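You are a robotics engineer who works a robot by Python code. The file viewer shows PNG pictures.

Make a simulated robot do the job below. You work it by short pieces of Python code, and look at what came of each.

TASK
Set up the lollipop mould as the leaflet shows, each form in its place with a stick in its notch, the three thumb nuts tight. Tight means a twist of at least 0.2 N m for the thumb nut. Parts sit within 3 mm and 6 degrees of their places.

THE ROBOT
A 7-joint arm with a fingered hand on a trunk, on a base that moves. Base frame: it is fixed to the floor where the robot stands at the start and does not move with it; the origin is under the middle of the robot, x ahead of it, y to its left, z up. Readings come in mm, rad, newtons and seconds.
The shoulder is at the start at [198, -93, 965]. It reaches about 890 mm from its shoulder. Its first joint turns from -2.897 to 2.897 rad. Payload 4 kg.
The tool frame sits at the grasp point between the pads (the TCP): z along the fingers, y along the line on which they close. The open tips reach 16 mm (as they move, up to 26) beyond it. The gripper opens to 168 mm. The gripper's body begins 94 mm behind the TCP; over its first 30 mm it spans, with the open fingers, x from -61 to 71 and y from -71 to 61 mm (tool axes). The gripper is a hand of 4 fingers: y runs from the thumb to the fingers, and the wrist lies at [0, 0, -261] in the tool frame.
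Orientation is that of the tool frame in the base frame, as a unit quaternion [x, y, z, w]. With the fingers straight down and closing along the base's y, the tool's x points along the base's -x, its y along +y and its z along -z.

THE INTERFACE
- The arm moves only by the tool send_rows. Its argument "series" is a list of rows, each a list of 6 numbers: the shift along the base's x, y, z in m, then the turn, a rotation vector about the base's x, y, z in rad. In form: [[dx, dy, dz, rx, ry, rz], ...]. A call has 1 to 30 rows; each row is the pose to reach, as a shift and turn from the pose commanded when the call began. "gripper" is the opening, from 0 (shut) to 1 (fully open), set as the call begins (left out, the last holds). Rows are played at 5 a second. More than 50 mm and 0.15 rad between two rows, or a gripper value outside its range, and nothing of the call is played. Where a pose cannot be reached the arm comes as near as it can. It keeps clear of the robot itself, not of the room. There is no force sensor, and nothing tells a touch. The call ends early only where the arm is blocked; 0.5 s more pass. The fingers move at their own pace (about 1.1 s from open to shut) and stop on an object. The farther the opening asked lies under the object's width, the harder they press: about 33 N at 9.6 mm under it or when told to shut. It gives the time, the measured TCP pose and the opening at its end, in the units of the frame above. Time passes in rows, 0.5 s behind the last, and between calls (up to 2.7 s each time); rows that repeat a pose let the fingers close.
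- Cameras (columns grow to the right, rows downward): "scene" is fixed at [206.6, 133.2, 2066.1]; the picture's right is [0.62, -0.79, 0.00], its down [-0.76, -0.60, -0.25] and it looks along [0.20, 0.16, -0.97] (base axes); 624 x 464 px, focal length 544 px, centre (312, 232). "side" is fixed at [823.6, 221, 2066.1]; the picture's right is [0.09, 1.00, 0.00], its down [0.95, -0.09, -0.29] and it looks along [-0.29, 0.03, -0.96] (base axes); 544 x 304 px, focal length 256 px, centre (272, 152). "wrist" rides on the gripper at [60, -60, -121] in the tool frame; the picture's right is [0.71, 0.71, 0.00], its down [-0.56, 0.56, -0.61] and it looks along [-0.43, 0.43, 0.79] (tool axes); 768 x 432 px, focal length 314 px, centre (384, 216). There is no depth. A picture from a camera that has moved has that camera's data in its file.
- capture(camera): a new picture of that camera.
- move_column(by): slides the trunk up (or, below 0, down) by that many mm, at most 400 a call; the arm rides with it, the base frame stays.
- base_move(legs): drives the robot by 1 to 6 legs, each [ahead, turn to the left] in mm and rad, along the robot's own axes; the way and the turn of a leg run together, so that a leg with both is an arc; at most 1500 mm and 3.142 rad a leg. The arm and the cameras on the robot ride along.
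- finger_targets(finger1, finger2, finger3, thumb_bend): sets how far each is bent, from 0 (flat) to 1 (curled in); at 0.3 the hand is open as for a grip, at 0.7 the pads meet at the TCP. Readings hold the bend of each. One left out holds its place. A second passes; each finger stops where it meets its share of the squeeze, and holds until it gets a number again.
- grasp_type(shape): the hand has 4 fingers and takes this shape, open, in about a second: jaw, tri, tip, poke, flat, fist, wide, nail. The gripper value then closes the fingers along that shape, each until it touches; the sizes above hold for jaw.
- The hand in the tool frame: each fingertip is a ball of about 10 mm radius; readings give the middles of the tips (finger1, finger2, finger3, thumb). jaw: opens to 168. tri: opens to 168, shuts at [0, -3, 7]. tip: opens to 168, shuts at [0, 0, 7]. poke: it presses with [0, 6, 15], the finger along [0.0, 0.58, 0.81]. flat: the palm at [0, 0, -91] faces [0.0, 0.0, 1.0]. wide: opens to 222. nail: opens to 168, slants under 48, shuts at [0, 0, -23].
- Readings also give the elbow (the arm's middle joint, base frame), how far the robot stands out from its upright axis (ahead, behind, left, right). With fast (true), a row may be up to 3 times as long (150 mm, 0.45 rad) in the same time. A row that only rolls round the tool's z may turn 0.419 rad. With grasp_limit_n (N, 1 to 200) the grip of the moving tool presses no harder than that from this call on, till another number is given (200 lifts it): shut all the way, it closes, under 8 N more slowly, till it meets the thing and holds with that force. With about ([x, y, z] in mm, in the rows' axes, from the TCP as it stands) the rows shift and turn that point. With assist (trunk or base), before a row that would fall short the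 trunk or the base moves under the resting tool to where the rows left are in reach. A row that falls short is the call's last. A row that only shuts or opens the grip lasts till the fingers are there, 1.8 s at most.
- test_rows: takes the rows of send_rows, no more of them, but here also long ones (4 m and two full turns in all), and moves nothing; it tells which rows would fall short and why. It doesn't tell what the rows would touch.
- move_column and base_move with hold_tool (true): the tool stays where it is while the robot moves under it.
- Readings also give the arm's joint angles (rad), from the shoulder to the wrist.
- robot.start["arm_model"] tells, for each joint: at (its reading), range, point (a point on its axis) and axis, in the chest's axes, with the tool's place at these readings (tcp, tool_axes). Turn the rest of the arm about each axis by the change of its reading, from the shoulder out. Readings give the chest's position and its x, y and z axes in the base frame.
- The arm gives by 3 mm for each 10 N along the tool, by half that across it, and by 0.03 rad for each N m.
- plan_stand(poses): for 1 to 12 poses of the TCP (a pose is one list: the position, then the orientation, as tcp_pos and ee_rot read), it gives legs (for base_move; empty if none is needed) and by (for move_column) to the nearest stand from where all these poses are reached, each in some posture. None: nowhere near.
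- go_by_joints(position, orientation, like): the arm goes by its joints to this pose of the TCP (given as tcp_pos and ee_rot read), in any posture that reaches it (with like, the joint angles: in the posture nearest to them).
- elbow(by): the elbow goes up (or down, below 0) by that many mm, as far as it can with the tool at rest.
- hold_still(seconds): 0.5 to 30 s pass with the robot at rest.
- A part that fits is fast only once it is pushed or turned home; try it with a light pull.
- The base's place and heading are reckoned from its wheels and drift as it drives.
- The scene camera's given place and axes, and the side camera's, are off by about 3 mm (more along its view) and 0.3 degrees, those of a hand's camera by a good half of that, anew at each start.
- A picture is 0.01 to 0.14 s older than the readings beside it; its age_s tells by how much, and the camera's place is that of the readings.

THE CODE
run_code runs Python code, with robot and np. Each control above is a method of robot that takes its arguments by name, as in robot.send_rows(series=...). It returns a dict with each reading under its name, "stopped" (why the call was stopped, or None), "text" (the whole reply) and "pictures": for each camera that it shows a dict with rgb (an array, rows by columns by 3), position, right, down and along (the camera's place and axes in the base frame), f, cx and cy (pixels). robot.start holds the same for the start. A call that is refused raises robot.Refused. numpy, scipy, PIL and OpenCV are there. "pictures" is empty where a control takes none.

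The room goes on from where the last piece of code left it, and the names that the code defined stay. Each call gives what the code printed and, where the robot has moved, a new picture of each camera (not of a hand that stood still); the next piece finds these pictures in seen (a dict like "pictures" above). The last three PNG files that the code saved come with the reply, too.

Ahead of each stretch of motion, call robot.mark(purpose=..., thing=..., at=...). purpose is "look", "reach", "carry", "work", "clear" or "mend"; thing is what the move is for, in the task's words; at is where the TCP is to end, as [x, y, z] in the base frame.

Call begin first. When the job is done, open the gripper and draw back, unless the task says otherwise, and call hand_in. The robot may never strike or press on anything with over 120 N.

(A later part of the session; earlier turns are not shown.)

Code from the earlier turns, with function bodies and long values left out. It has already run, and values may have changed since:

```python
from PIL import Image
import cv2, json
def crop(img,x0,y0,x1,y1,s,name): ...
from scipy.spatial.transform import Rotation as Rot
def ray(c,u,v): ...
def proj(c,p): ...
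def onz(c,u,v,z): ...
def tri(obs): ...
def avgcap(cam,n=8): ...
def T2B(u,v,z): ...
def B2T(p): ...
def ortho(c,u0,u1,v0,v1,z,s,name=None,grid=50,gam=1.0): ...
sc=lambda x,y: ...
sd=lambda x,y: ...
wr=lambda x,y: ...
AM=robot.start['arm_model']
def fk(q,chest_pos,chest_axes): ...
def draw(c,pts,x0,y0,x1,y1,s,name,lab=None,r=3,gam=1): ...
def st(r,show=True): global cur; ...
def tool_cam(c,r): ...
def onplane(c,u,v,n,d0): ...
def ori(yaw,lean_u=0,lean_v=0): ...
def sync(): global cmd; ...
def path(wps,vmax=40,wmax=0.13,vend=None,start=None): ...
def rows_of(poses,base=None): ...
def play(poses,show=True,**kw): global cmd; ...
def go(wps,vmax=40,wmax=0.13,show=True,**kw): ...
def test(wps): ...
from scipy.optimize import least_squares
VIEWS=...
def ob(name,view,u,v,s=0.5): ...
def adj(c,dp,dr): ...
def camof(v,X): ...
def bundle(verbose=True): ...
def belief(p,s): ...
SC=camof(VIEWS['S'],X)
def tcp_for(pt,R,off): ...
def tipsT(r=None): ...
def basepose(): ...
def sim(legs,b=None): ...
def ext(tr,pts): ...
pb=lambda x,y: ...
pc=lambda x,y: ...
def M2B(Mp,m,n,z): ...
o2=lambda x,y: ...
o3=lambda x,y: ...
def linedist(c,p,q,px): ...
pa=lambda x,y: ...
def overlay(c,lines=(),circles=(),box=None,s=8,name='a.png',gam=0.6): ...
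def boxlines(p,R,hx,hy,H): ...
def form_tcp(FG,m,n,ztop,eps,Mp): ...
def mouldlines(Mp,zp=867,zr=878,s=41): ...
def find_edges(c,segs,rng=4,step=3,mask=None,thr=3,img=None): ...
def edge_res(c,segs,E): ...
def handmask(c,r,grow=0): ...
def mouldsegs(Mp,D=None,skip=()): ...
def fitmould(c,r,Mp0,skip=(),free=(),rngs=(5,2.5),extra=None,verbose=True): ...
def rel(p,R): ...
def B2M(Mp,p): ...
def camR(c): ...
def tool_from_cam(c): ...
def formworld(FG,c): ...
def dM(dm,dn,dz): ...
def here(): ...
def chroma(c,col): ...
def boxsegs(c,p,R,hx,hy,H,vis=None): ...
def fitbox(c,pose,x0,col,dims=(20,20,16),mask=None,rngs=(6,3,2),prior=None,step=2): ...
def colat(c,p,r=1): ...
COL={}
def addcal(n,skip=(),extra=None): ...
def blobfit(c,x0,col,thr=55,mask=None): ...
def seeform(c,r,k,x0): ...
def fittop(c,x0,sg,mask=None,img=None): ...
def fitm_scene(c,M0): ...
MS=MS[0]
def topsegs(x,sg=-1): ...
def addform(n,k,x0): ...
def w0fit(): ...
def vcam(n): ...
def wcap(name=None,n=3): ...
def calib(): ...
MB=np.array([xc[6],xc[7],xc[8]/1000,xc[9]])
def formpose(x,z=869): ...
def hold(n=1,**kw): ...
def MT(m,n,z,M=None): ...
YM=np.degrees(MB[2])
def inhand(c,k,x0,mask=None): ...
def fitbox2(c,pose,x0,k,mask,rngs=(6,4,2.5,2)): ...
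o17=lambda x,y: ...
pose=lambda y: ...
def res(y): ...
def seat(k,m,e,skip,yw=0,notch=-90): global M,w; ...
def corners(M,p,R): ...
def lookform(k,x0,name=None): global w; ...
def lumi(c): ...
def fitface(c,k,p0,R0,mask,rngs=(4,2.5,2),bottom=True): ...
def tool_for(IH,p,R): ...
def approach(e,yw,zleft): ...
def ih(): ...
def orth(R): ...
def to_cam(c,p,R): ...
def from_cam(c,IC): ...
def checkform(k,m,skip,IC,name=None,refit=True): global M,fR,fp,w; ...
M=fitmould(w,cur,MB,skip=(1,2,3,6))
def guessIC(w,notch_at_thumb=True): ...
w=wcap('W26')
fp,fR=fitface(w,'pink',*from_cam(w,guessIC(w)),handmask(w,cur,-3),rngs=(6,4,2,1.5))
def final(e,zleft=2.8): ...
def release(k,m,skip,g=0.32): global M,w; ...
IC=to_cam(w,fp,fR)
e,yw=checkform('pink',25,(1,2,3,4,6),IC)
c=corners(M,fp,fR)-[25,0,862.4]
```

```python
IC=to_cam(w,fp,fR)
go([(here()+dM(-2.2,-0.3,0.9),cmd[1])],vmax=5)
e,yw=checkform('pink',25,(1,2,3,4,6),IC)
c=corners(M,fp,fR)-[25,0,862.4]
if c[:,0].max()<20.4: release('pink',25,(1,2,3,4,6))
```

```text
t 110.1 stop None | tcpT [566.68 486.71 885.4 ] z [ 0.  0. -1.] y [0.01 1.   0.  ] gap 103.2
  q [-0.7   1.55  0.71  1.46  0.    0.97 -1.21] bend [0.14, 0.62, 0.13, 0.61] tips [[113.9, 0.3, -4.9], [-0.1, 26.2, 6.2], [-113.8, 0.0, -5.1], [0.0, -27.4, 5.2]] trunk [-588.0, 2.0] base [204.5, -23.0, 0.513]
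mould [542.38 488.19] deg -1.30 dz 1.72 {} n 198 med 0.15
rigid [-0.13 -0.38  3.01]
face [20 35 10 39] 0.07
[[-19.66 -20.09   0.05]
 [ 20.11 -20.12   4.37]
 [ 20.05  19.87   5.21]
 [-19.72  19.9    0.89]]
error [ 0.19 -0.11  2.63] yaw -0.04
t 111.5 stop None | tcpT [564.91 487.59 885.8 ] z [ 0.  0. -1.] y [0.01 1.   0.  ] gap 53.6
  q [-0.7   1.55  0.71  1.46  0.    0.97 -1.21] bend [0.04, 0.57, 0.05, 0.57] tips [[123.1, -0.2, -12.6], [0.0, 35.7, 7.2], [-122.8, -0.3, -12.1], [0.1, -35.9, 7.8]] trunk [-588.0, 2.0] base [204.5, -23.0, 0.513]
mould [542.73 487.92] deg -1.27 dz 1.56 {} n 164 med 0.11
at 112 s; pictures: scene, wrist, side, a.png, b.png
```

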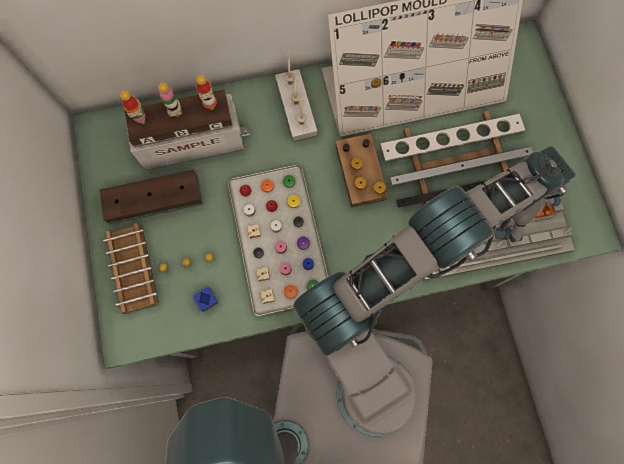

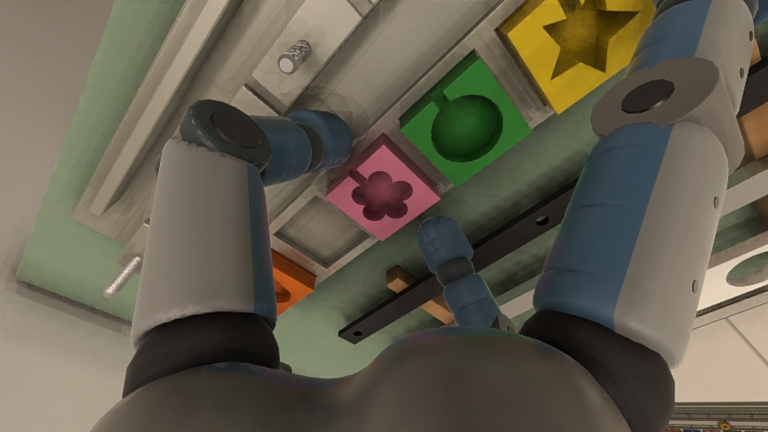

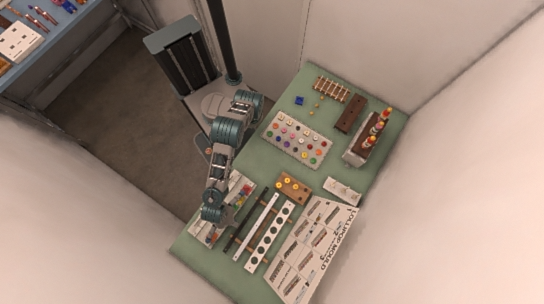

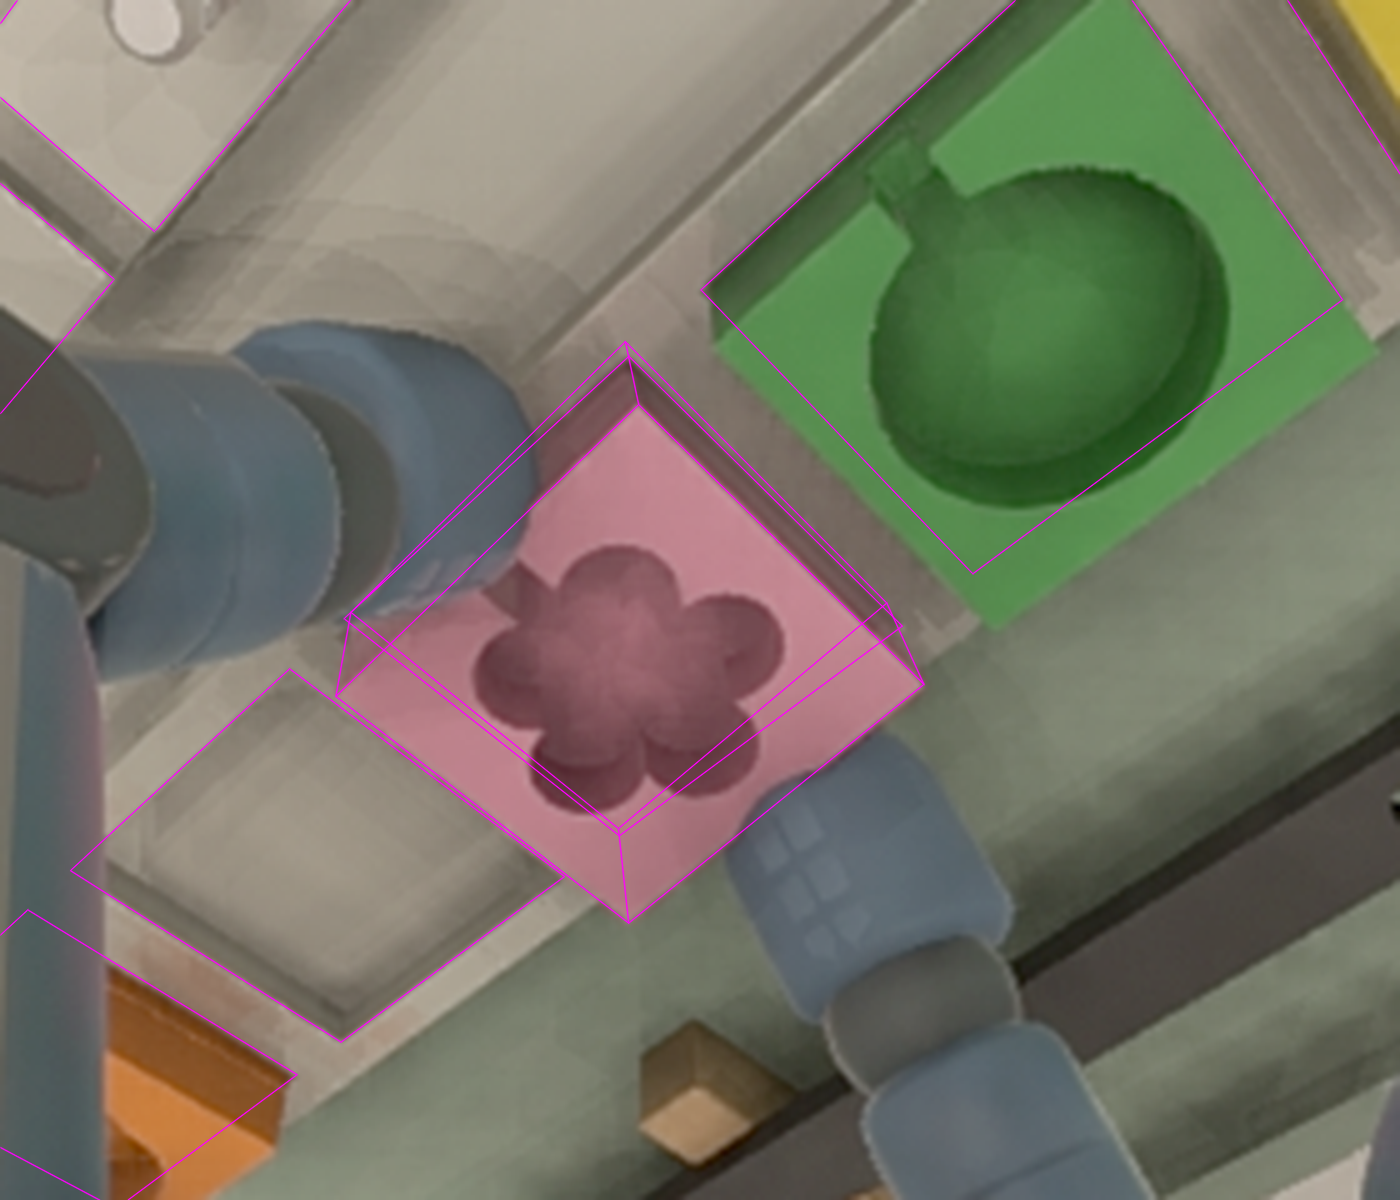

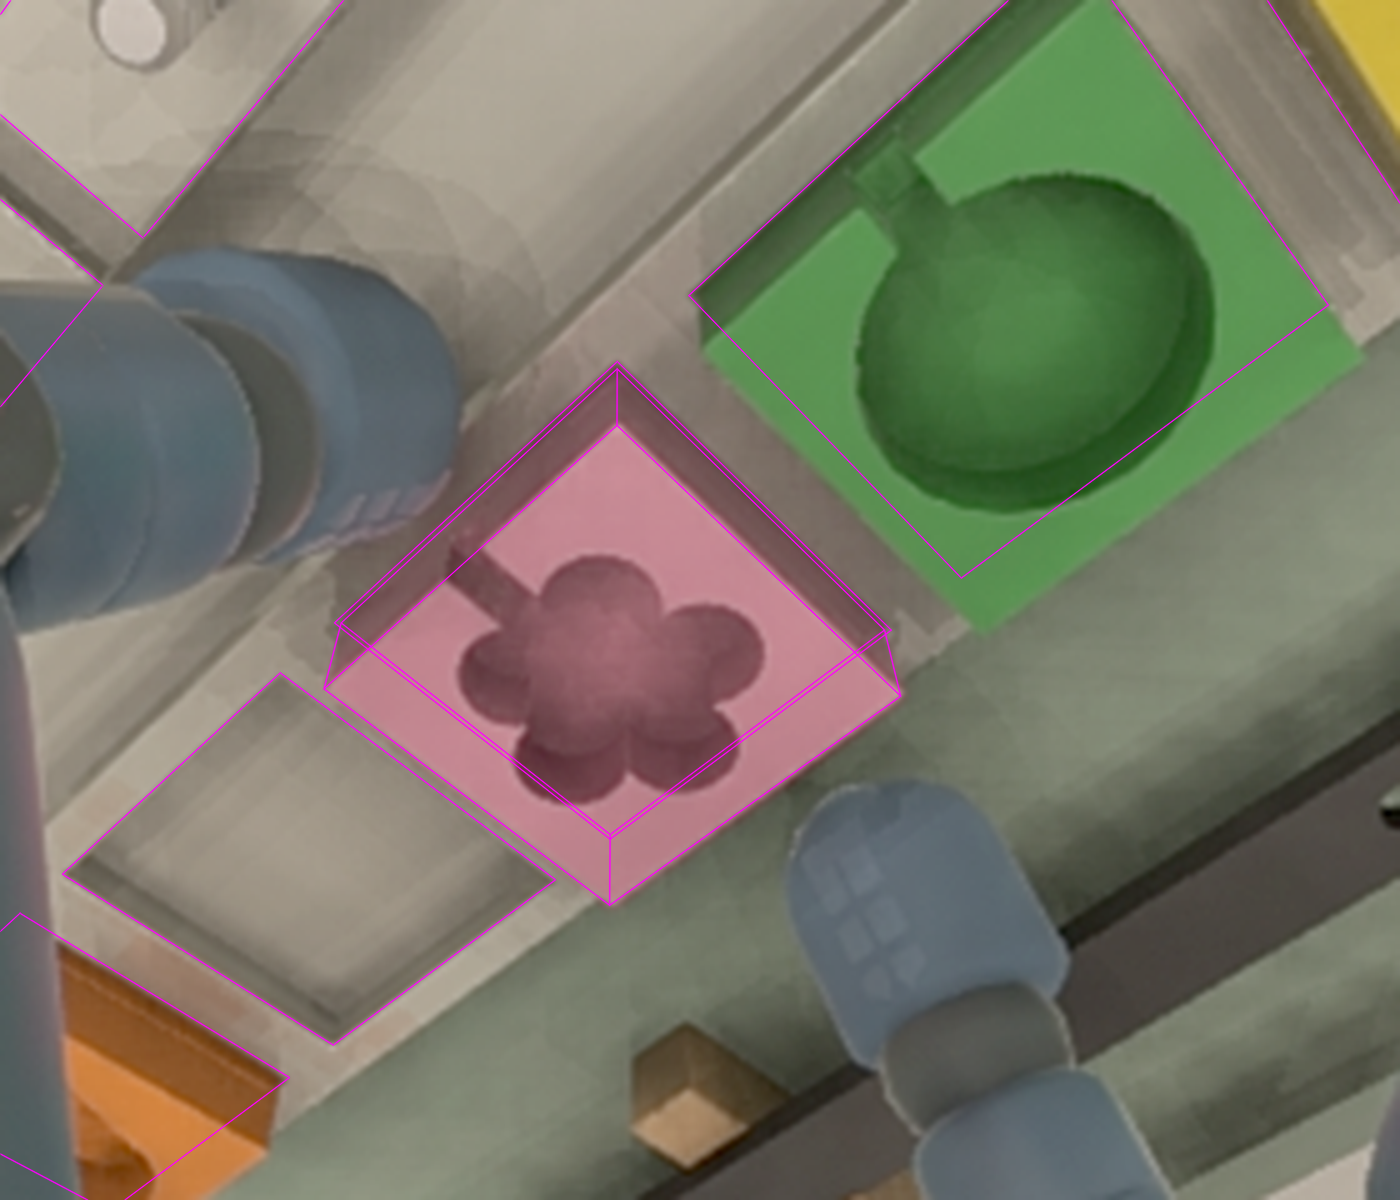

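```python
a=ortho(VIEWS['W1']['cam'],-180,-70,390,500,869,5,None,gam=0.5);b=ortho(vcam('W25'),-180,-70,390,500,869,5,None,gam=0.5);c=ortho(vcam('W18'),-180,-70,390,500,869,5,None,gam=0.5)
Image.fromarray(np.hstack([a,b,c])).save('a.png')
o=fittop(SC,(-126,444.5,109),0,img=lumi(SC));print(o)
def S2Bel(u,v,z=866): return B2T(M2B(MB,*B2M(MS,T2B(u,v,z))))
print(S2Bel(o[0][0],o[0][1]))
ortho(SC,-360,-180,430,660,870,6,'b.png',grid=10)
```

```text
(array([-126.2 ,  444.02,  109.25]), 32, np.float64(0.47))
[-120.02  442.55  866.  ]
at 112 s; pictures: a.png, b.png
```

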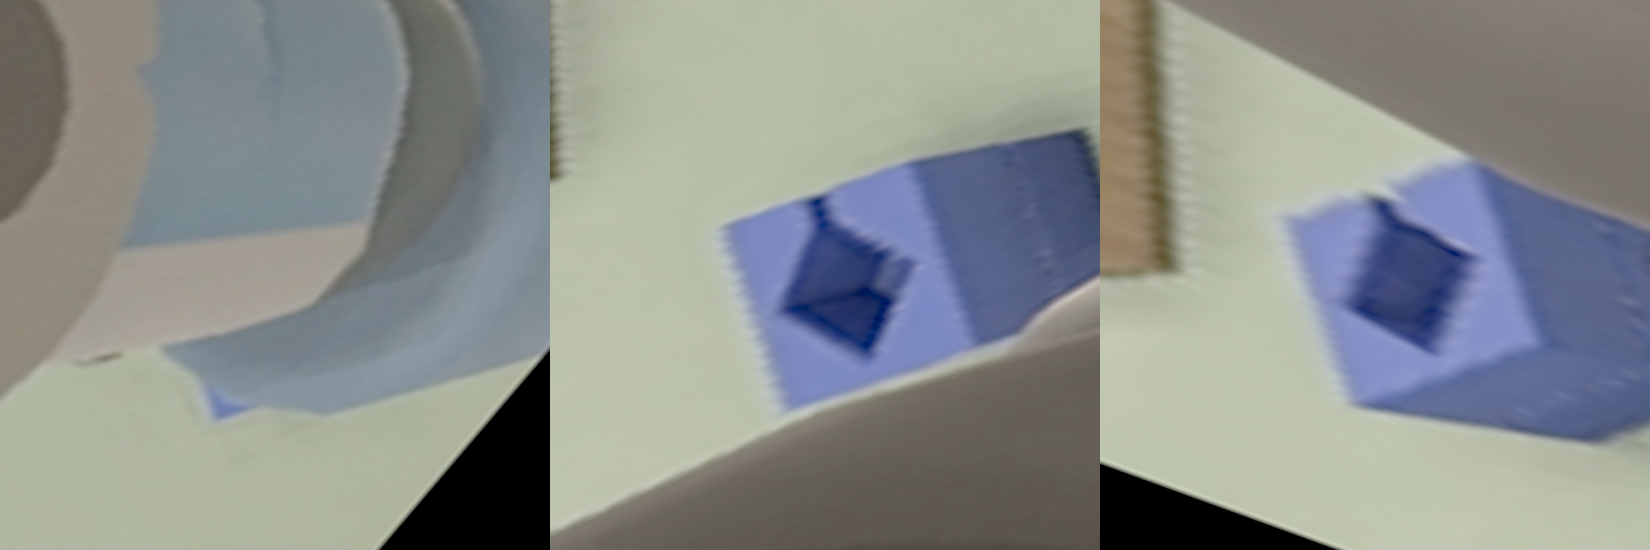

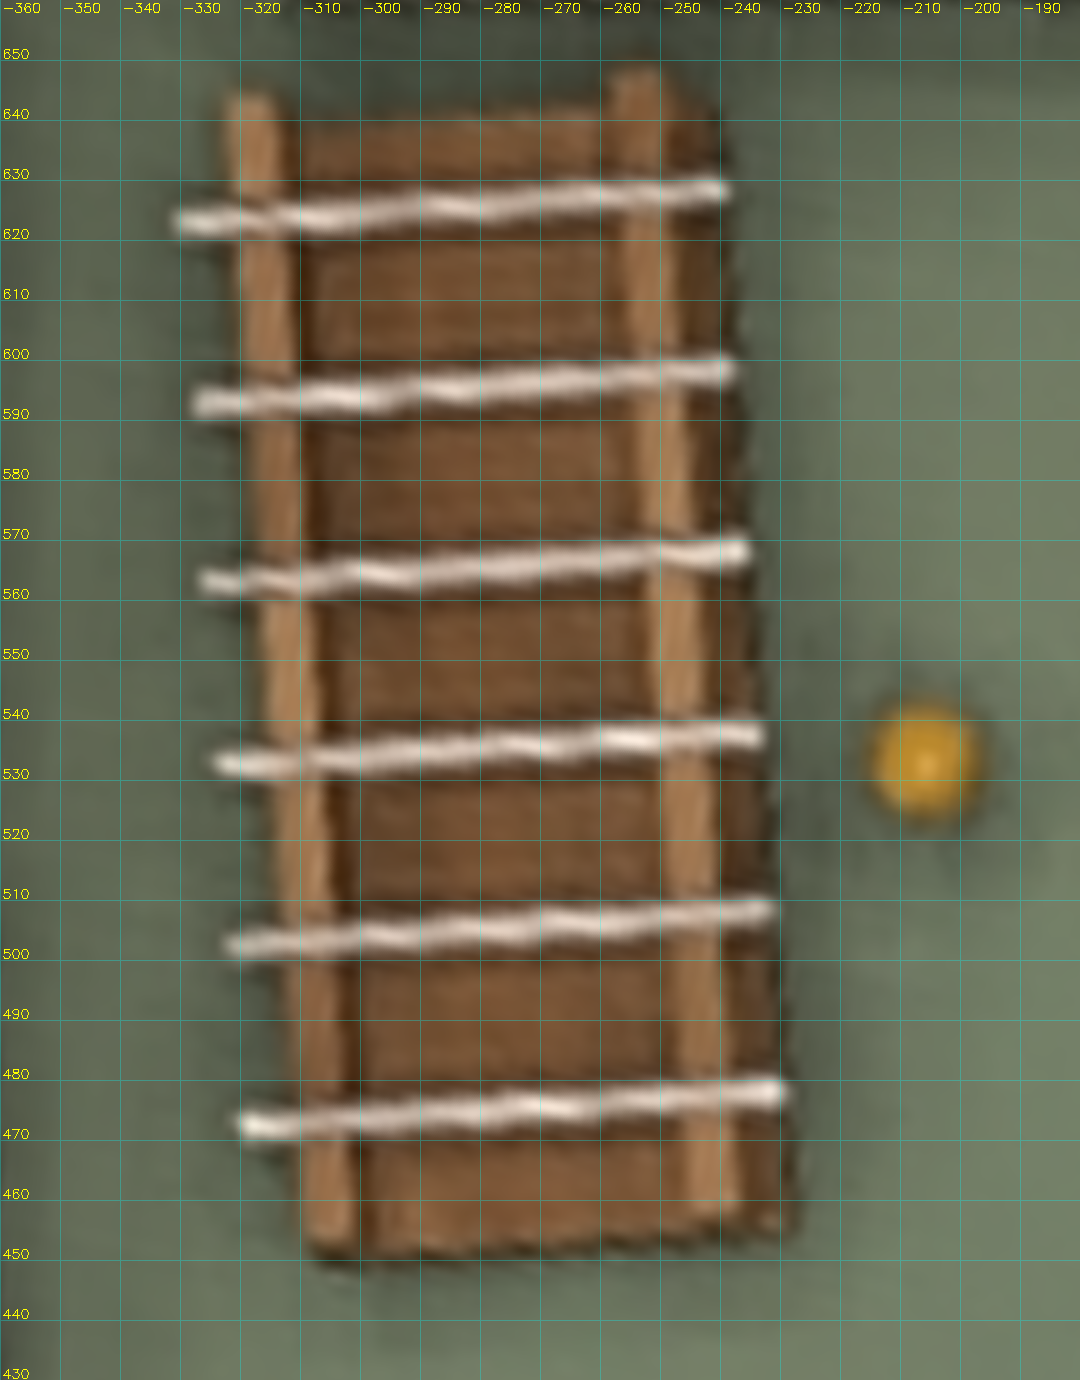

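```python
h=here();Rb=ori(289.2)
robot.mark(purpose='reach',thing='blue form',at=T2B(-119,442.5,873).round().tolist())
wp=[(h+[-2,2,42],ori(92)),((420,545,962),ori(135)),((190,570,962),ori(195)),((-30,515,958),ori(255)),((-112,448,935),ori(286)),((-119,442.5,903),Rb)]
test(wp+[((-119,442.5,872),Rb)]);print(len(path(wp,42,0.145)))
```

```text
would fall short: row 25, 26, 27, 28, 29 (row 25: joint 7 at its end (1 is at the shoulder); short by 2.0 mm and 0.367 rad; another posture of the arm reaches the last pose; with assist the robot looks for a place from which the rows are in reach)
fingertips at the last pose, as now bent (base frame): [[306.0, 374.0, 884.0], [177.0, 383.0, 865.0], [75.0, 460.0, 884.0], [203.0, 451.0, 865.0]]
27
at 112 s; pictures: scene, wrist, side
```

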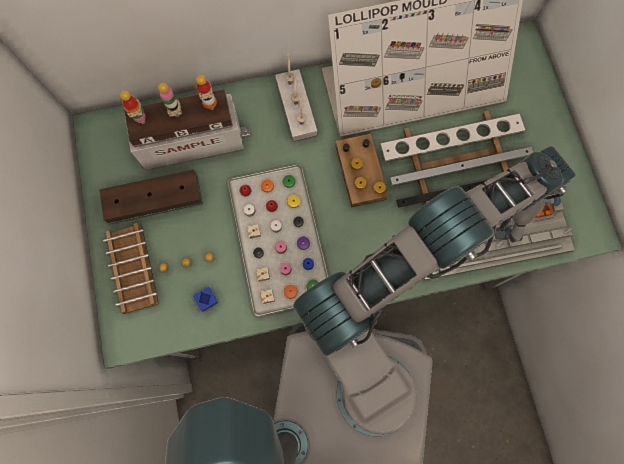

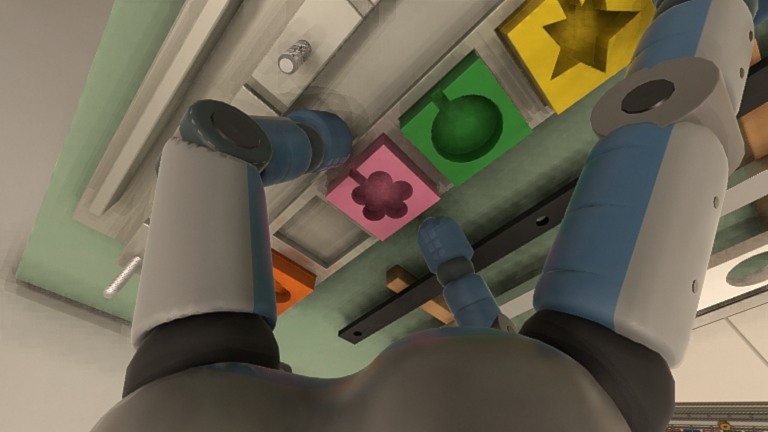

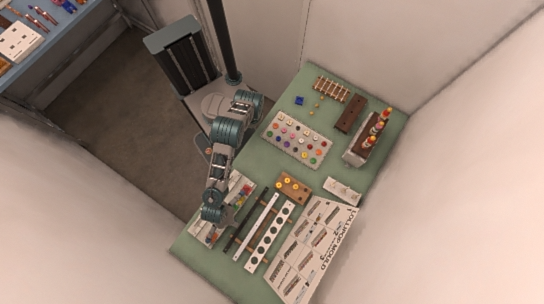

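```python
def myik(p,R,q0,q1=None):
    cp,ca=np.array(cur['chest position']),cur['chest axes'];lim=np.array(AM['range'])
    def res(q):
        J,A,t,Rt=fk(q,cp,ca);return np.r_[t-T2B(*p),Rot.from_matrix(Rt@R.T).as_rotvec()*300,(q[0]-(q0[0] if q1 is None else q1))*100]
    so=least_squares(res,np.clip(q0,lim[:,0]+1e-3,lim[:,1]-1e-3),bounds=(lim[:,0],lim[:,1]));return so.x,np.abs(so.fun).max()
def jpath(qa,qb,n=9):
    cp,ca=np.array(cur['chest position']),cur['chest axes']
    for t in np.linspace(0,1,n):
        J,A,tc,R=fk(qa+(qb-qa)*t,cp,ca);print(B2T(tc).round(),B2T(R[:,2]).round(2),'shoulder',B2T(J[1]).round())
qa,_=myik(here()+[-8,3,70],ori(92),np.array(cur['joint angles']))
qb,er=myik((-115,446,950),Rb,np.array([-0.7,-0.8,0.1,2.0,0,1.0,-2.3]));print(qa,qb,er)
jpath(qa,qb)
```

```text
[-0.7   1.54  0.58  1.41 -0.    1.14 -1.24] [-0.7  -0.8   0.    2.26  0.    0.88 -2.34] 1.2908264756736431e-12
[558. 490. 957.] [ 0. -0. -1.] shoulder [ 138.  328. 1024.]
[479. 593. 959.] [ 0. -0. -1.] shoulder [ 138.  328. 1024.]
[377. 665. 961.] [ 0. -0. -1.] shoulder [ 139.  328. 1024.]
[264. 700. 962.] [ 0. -0. -1.] shoulder [ 139.  328. 1024.]
[151. 700. 962.] [ 0. -0. -1.] shoulder [ 139.  328. 1024.]
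[ 49. 666. 961.] [ 0. -0. -1.] shoulder [ 139.  328. 1024.]
[-33. 607. 958.] [ 0. -0. -1.] shoulder [ 139.  328. 1024.]
[-88. 530. 955.] [ 0. -0. -1.] shoulder [ 139.  328. 1024.]
[-115.  446.  950.] [ 0. -0. -1.] shoulder [ 139.  328. 1024.]
at 112 s; pictures: none, as the robot has not moved
```

```python
qm,er=myik((200,545,965),ori(195),np.array([-0.7,0.35,-0.2,2.4,0,1.0,-1.9]));print(qm,er)
jpath(qa,qm,6);jpath(qm,qb,6)
def gj(p,R,like):
    r=robot.go_by_joints(position=T2B(*p).tolist(),orientation=Rot.from_matrix(R).as_quat().tolist(),like=[float(x) for x in like]);st(r)
    global cmd
    cmd=(T2B(*p),R)
    if r['stopped']: print(r['text']);sync()
    return r
```

```text
[-0.7   0.61 -0.23  2.44  0.    0.93 -2.11] 2.2737367544323206e-13
[558. 490. 957.] [ 0. -0. -1.] shoulder [ 138.  328. 1024.]
[488. 545. 971.] [ 0. -0. -1.] shoulder [ 139.  328. 1024.]
[411. 576. 979.] [ 0. -0. -1.] shoulder [ 139.  328. 1024.]
[333. 586. 981.] [ 0. -0. -1.] shoulder [ 139.  328. 1024.]
[261. 574. 976.] [ 0. -0. -1.] shoulder [ 139.  328. 1024.]
[200. 545. 965.] [ 0. -0. -1.] shoulder [ 139.  328. 1024.]
[200. 545. 965.] [ 0. -0. -1.] shoulder [ 139.  328. 1024.]
[137. 564. 963.] [ 0. -0. -1.] shoulder [ 139.  328. 1024.]
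[ 68. 565. 961.] [ 0. -0. -1.] shoulder [ 139.  328. 1024.]
[ -1. 545. 958.] [ 0. -0. -1.] shoulder [ 139.  328. 1024.]
[-64. 505. 954.] [ 0. -0. -1.] shoulder [ 139.  328. 1024.]
[-115.  446.  950.] [ 0. -0. -1.] shoulder [ 139.  328. 1024.]
at 112 s; pictures: none, as the robot has not moved
```

```python
go([(h+[-1,1,35],ori(89)),(h+[-8,3,70],ori(92))],vmax=40)
r=gj((200,545,965),ori(195),qm)
if not r['stopped']:
    r=gj((-115,446,950),Rb,qb)
    print(r['text'])
    w=wcap('W30');COL['blue']=colat(w,formpose([-119,442.5,109])[0]+ori(19)@[-15,-15,0]);print(COL['blue'])
    ortho(w,-360,-60,380,620,869,4.5,'a.png',grid=20,gam=0.7)
```

```text
t 112.8 stop None | tcpT [556.07 490.25 955.9 ] z [ 0.  0. -1.] y [-0.03  1.    0.  ] gap 53.6
  q [-0.69  1.52  0.56  1.45 -0.01  1.13 -1.23] bend [0.04, 0.57, 0.05, 0.57] tips [[123.1, -0.2, -12.6], [0.0, 35.7, 7.2], [-124.1, 0.3, -11.3], [0.1, -35.9, 7.8]] trunk [-588.0, 2.0] base [204.5, -23.0, 0.513]
t 114.8 stop None | tcpT [200.41 545.12 964.5 ] z [ 0. -0. -1.] y [-0.96 -0.26 -0.  ] gap 53.6
  q [-0.73  0.66 -0.22  2.43  0.    0.93 -2.13] bend [0.04, 0.57, 0.05, 0.57] tips [[123.1, -0.2, -12.6], [0.0, 35.7, 7.2], [-124.1, 0.3, -11.3], [0.1, -35.9, 7.8]] trunk [-588.0, 2.0] base [204.5, -23.0, 0.513]
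t 117.6 stop None | tcpT [-115.53  445.68  950.  ] z [-0.  0. -1.] y [ 0.33 -0.94 -0.  ] gap 53.6
  q [-0.72 -0.78 -0.01  2.27  0.01  0.87 -2.35] bend [0.04, 0.57, 0.05, 0.57] tips [[123.1, -0.2, -12.6], [0.0, 35.7, 7.2], [-124.1, 0.3, -11.3], [0.1, -35.9, 7.8]] trunk [-588.0, 2.0] base [204.5, -23.0, 0.513]
time: 117.6
tcp_pos: [195.8, 416.7, 950.0]
ee_rot: [0.984, -0.176, 0.0, -0.002]
finger_gap: 53.6
shape: tip
bend: [0.04, 0.57, 0.05, 0.57]
fingertips: [[123.1, -0.2, -12.6], [0.0, 35.7, 7.2], [-124.1, 0.3, -11.3], [0.1, -35.9, 7.8]]
joint angles: [-0.721, -0.777, -0.007, 2.272, 0.005, 0.873, -2.354]
elbow: [301.1, 194.7, 1364.0]
trunk travel left (down, up): [-588.0, 2.0]
robot x, y, heading: [204.5, -23.0, 0.513]
stands out: [321.0, 262.0, 497.0, 267.0]
chest position: [205.4, -21.0, 1103.9]
chest axes: [[0.8722, 0.4892, 0.0], [-0.4892, 0.8722, -0.0001], [0.0, 0.0, 1.0]]
[ 51.  63. 127.]
at 118 s; pictures: scene, wrist, side, a.png
```

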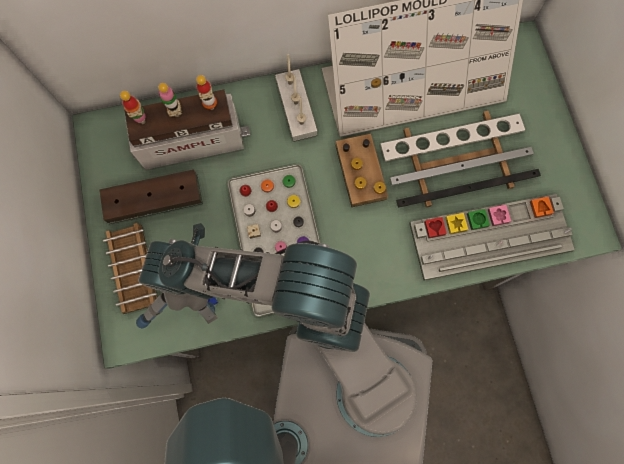

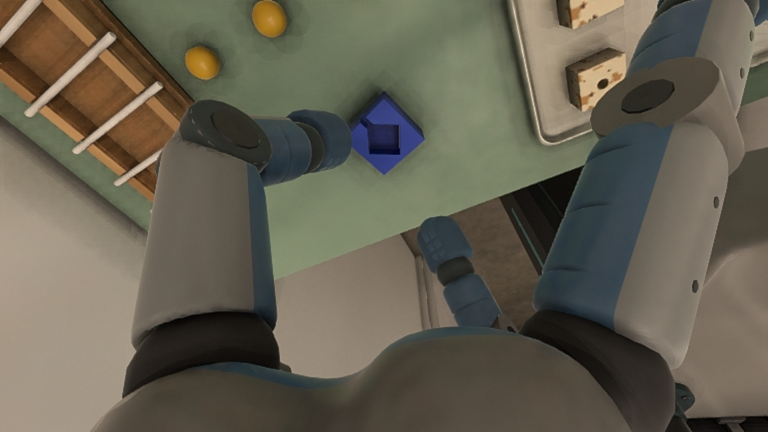

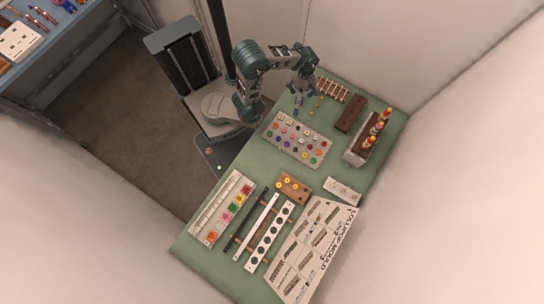

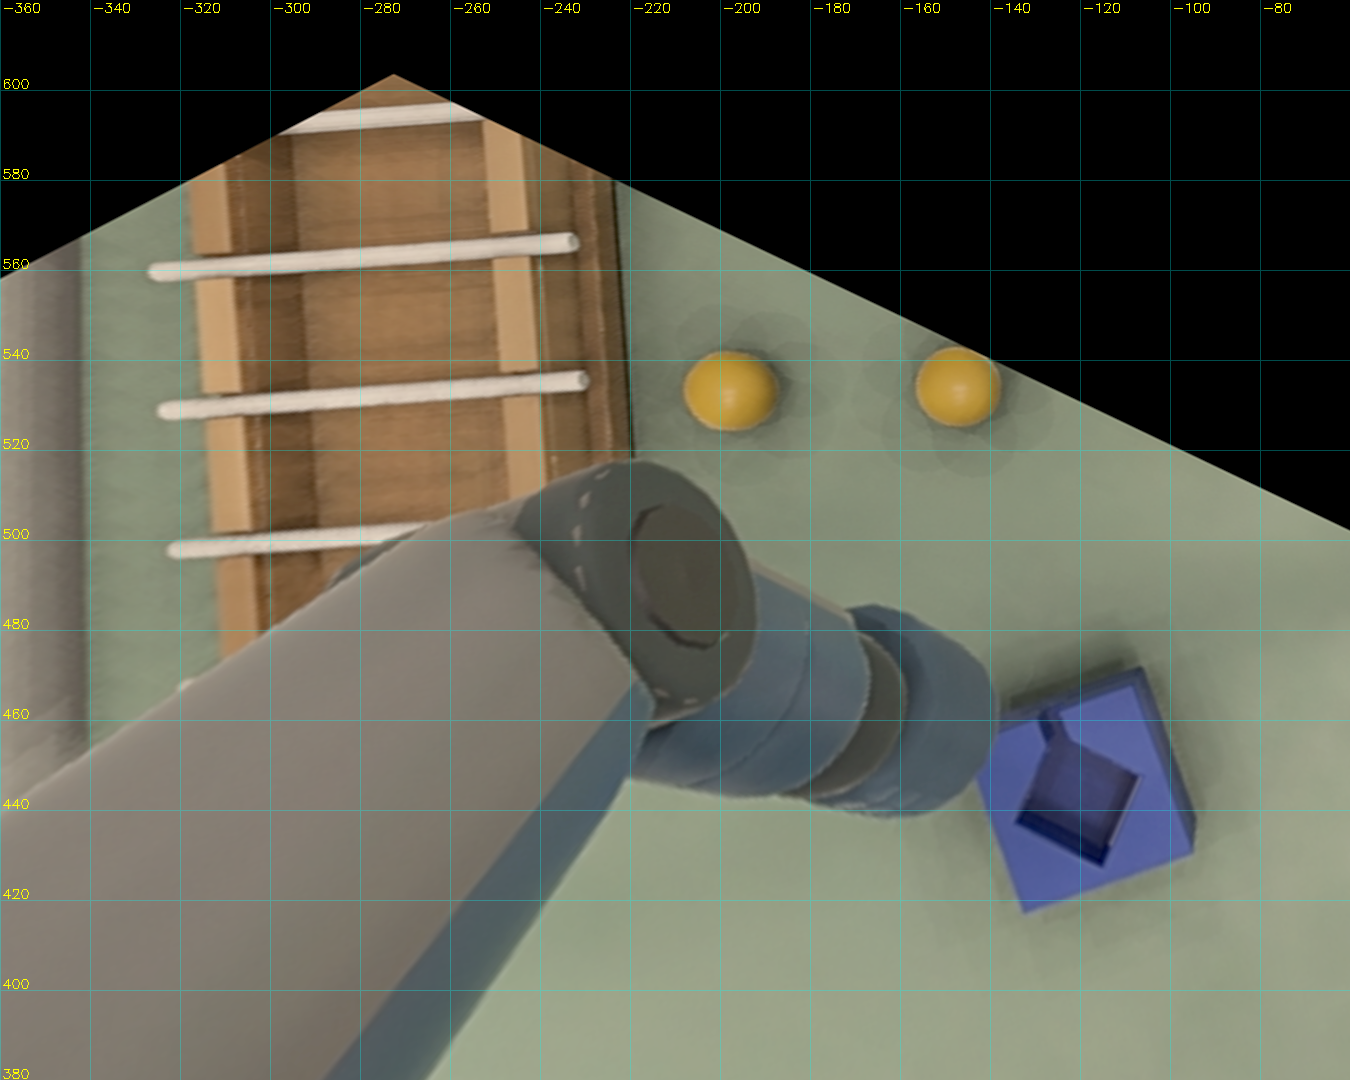

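```python
o=fittop(w,[-119.5,443.5,109.2,869],0,mask=handmask(w,cur,-3),img=lumi(w));print(o);x=o[0]
o2=fittop(w,[-119.5,443.5,109.2],0,mask=handmask(w,cur,-3),img=lumi(w));print(o2);x=o2[0]
overlay(w,boxlines(*formpose(x),20,20,18),[],(320,70,460,190),6)
```

```text
(array([-120.69,  441.74,  109.85,  867.84]), 90, np.float64(0.08))
(array([-120.5 ,  442.21,  109.82]), 93, np.float64(0.17))
at 118 s; pictures: a.png
```

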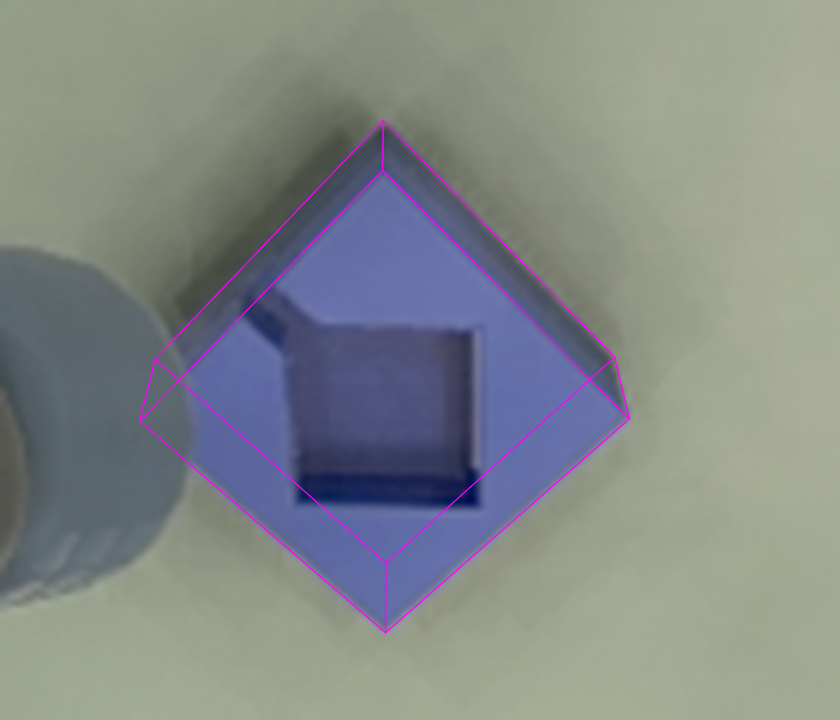

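```python
Rb=ori(289.85);p=np.array([-120.4,442.2,872.0])
go([(p+[0,0,35],Rb),(p,Rb)],vmax=25,gripper=0.33,grasp_limit_n=200)
wp=[(p+[2,3,48],ori(286)),((-30,515,958),ori(255)),((190,572,962),ori(195)),((430,545,960),ori(135)),(MT(65,2,940),ori(92)),(MT(75,0,901),ori(90+YM))]
r=test(wp)
if 'every row is in reach' in r['text']:
    hold(1,gripper=0.208)
    robot.mark(purpose='carry',thing='blue form',at=M2B(MB,75,0,885).round().tolist())
    r=go(wp,vmax=38,wmax=0.135)
    if not r['stopped']: st(robot.finger_targets(finger1=0.0,finger3=0.0))
```

```text
t 119.0 stop None | tcpT [-120.29  443.28  870.9 ] z [ 0. -0. -1.] y [ 0.34 -0.94  0.  ] gap 55.3
  q [-0.73 -0.78  0.22  2.34  0.    0.59 -2.35] bend [0.04, 0.57, 0.05, 0.57] tips [[123.1, -0.2, -12.6], [0.3, 36.9, 7.5], [-124.1, 0.3, -11.3], [-0.5, -36.0, 7.0]] trunk [-588.0, 2.0] base [204.5, -23.0, 0.513]
would fall short: row 24, 25, 26, 27, 28 (row 24: joint 7 at its end (1 is at the shoulder); short by 28.0 mm and 3.997 rad; another posture of the arm reaches the last pose; with assist the robot looks for a place from which the rows are in reach)
fingertips at the last pose, as now bent (base frame): [[693.0, 60.0, 914.0], [811.0, 6.0, 894.0], [880.0, -103.0, 913.0], [762.0, -50.0, 894.0]]
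at 119 s; pictures: scene, wrist, side
```

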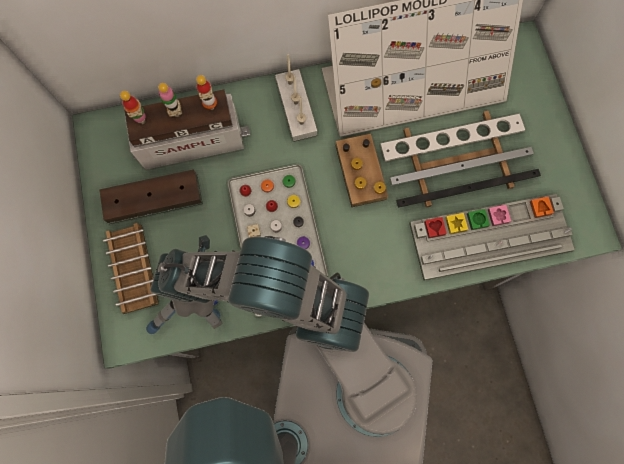

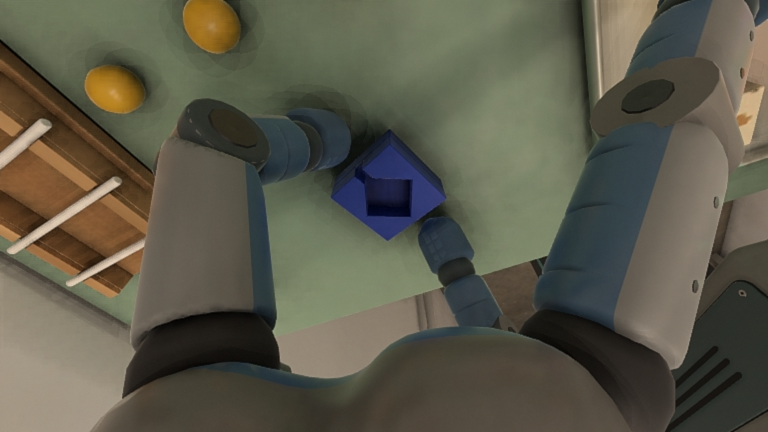

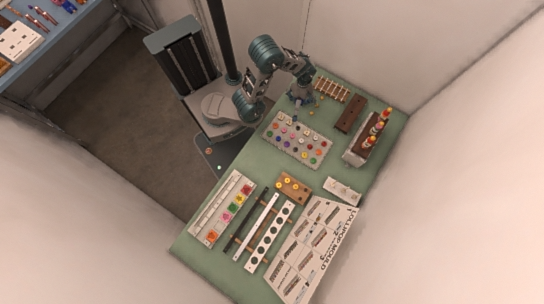

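```python
def rows_of(poses,base=None):
    b=base or cmd;out=[];prev=np.zeros(3)
    for p_,R in poses:
        rv=Rot.from_matrix(R@b[1].T).as_rotvec();a=np.linalg.norm(rv)
        if a>1e-6:
            alt=rv*(1-2*np.pi/a)
            if np.linalg.norm(alt-prev)<np.linalg.norm(rv-prev): rv=alt
        prev=rv;out.append(list((p_-b[0])/1000)+list(rv))
    return out
r=test(wp)
if 'every row is in reach' in r['text']:
    hold(1,gripper=0.208)
    robot.mark(purpose='carry',thing='blue form',at=M2B(MB,75,0,885).round().tolist())
    ps=path(wp,40,0.145);print(len(ps))
    r=play(ps)
    if not r['stopped']: st(robot.finger_targets(finger1=0.0,finger3=0.0))
```

```text
every row is in reach
fingertips at the last pose, as now bent (base frame): [[693.0, 60.0, 914.0], [811.0, 6.0, 894.0], [880.0, -103.0, 913.0], [762.0, -50.0, 894.0]]
t 120.3 stop None | tcpT [-120.87  443.19  870.8 ] z [ 0.  0. -1.] y [ 0.34 -0.94 -0.  ] gap 38.7
  q [-0.73 -0.78  0.22  2.34  0.    0.58 -2.35] bend [0.13, 0.62, 0.13, 0.61] tips [[113.8, 0.7, -5.0], [-0.3, 28.0, 6.1], [-114.0, 0.8, -4.6], [-0.4, -26.0, 6.5]] trunk [-588.0, 2.0] base [204.5, -23.0, 0.513]
28
t 126.3 stop None | tcpT [619.57 485.78 899.3 ] z [-0.  0. -1.] y [0.03 1.   0.  ] gap 37.9
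  q [ 0.42  0.21  0.4   1.93 -0.01  0.81 -0.97] bend [0.25, 0.61, 0.26, 0.61] tips [[99.2, 0.0, 5.1], [-0.3, 28.0, 6.1], [-97.9, 0.0, 4.2], [-0.4, -26.0, 6.5]] trunk [-588.0, 2.0] base [204.5, -23.0, 0.513]
t 127.3 stop None | tcpT [619.71 486.55 901.4 ] z [ 0.    0.01 -1.  ] y [0.02 1.   0.01] gap 114.1
  q [ 0.42  0.21  0.39  1.93 -0.01  0.81 -0.98] bend [0.04, 0.62, 0.03, 0.61] tips [[125.2, 0.3, -14.5], [-0.3, 28.0, 6.1], [-124.7, -0.6, -13.7], [-0.4, -26.0, 6.5]] trunk [-588.0, 2.0] base [204.5, -23.0, 0.513]
at 127 s; pictures: scene, wrist, side
```

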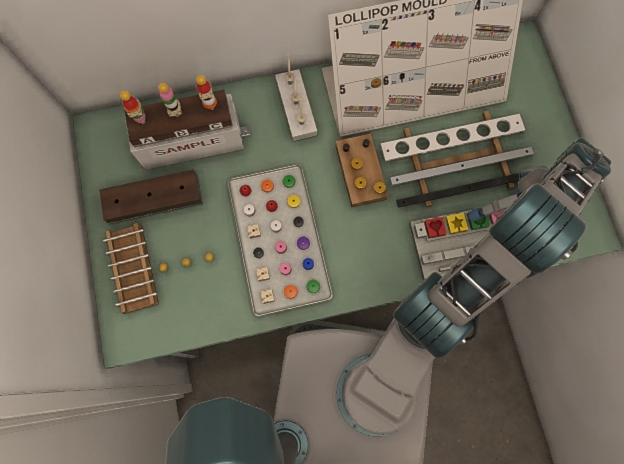

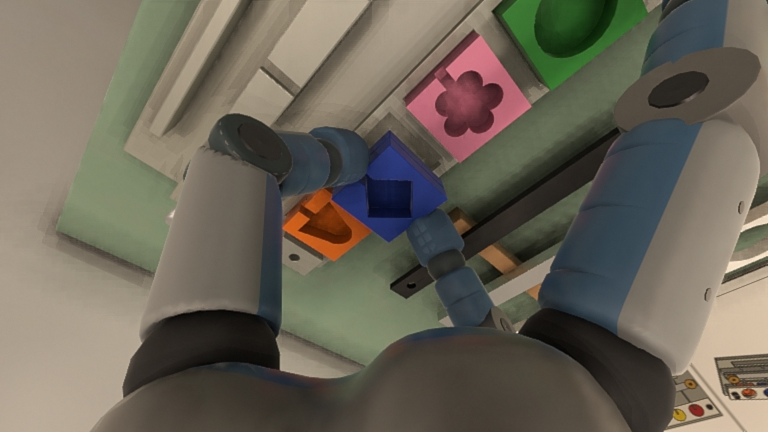

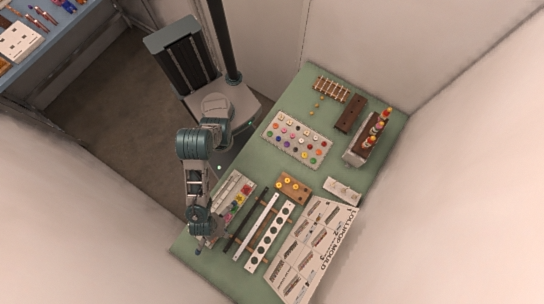

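```python
VM={}
for n,sk in(('W5',()),('W6',()),('W10',(3,)),('W12',(3,6)),('W14',(3,6)),('W16',(3,6)),('W19',(2,3,6)),('W17',(3,6)),('W18',(3,6)),('W26',(1,2,3,6)),('W22',(1,2,3,6))):
    VM[n]=fitmould(vcam(n),VIEWS[n]['r'],MB,skip=sk,verbose=False)
def orthoM(c,M,m0,m1,n0,n1,z,s,name=None,grid=10,gam=0.8):
    ms=np.arange(m0,m1,1/s)+.5/s;ns=np.arange(n1,n0,-1/s)-.5/s;mm,nn=np.meshgrid(ms,ns)
    o=M2B(M,0,0,z+M[3]);em=M2B(M,1,0,z+M[3])-o;en=M2B(M,0,1,z+M[3])-o
    Pp=o+mm[...,None]*em+nn[...,None]*en;px=proj(c,Pp).astype(np.float32)-.5
    im=cv2.remap(c['rgb'],px[...,0],px[...,1],cv2.INTER_CUBIC);im=(255*(im/255.)**gam).astype(np.uint8)
    if grid:
        ov=im.copy()
        for g in np.arange(np.ceil(m0/grid)*grid,m1,grid):
            x=int((g-m0)*s);cv2.line(ov,(x,0),(x,im.shape[0]),(0,255,255),1)
        for g in np.arange(np.ceil(n0/grid)*grid,n1,grid):
            y=int((n1-g)*s);cv2.line(ov,(0,y),(im.shape[1],y),(0,255,255),1)
        im=cv2.addWeighted(im,0.72,ov,0.28,0)
        for g in np.arange(np.ceil(m0/grid)*grid,m1,grid): cv2.putText(im,'%g'%g,(int((g-m0)*s)+2,12),0,0.42,(255,255,0),1)
        for g in np.arange(np.ceil(n0/grid)*grid,n1,grid): cv2.putText(im,'%g'%g,(2,int((n1-g)*s)-2),0,0.42,(255,255,0),1)
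    if name: Image.fromarray(im).save(name)
    return im
orthoM(vcam('W22'),VM['W22'],-190,-90,-120,35,880,8,'a.png')
orthoM(vcam('W16'),VM['W16'],-190,-60,-120,35,880,8,'b.png')
orthoM(vcam('W5'),VM['W5'],-150,60,-120,-20,880,7,'c.png')
print([ (n,B2M(VM[n],vcam(n)['position'])) for n in('W22','W16','W5')])
```

```text
[('W22', array([-183.41,  -85.44, 1016.06])), ('W16', array([-134.01,  -59.86, 1022.21])), ('W5', array([  62.47, -105.73, 1147.49]))]
at 127 s; pictures: a.png, b.png, c.png
```

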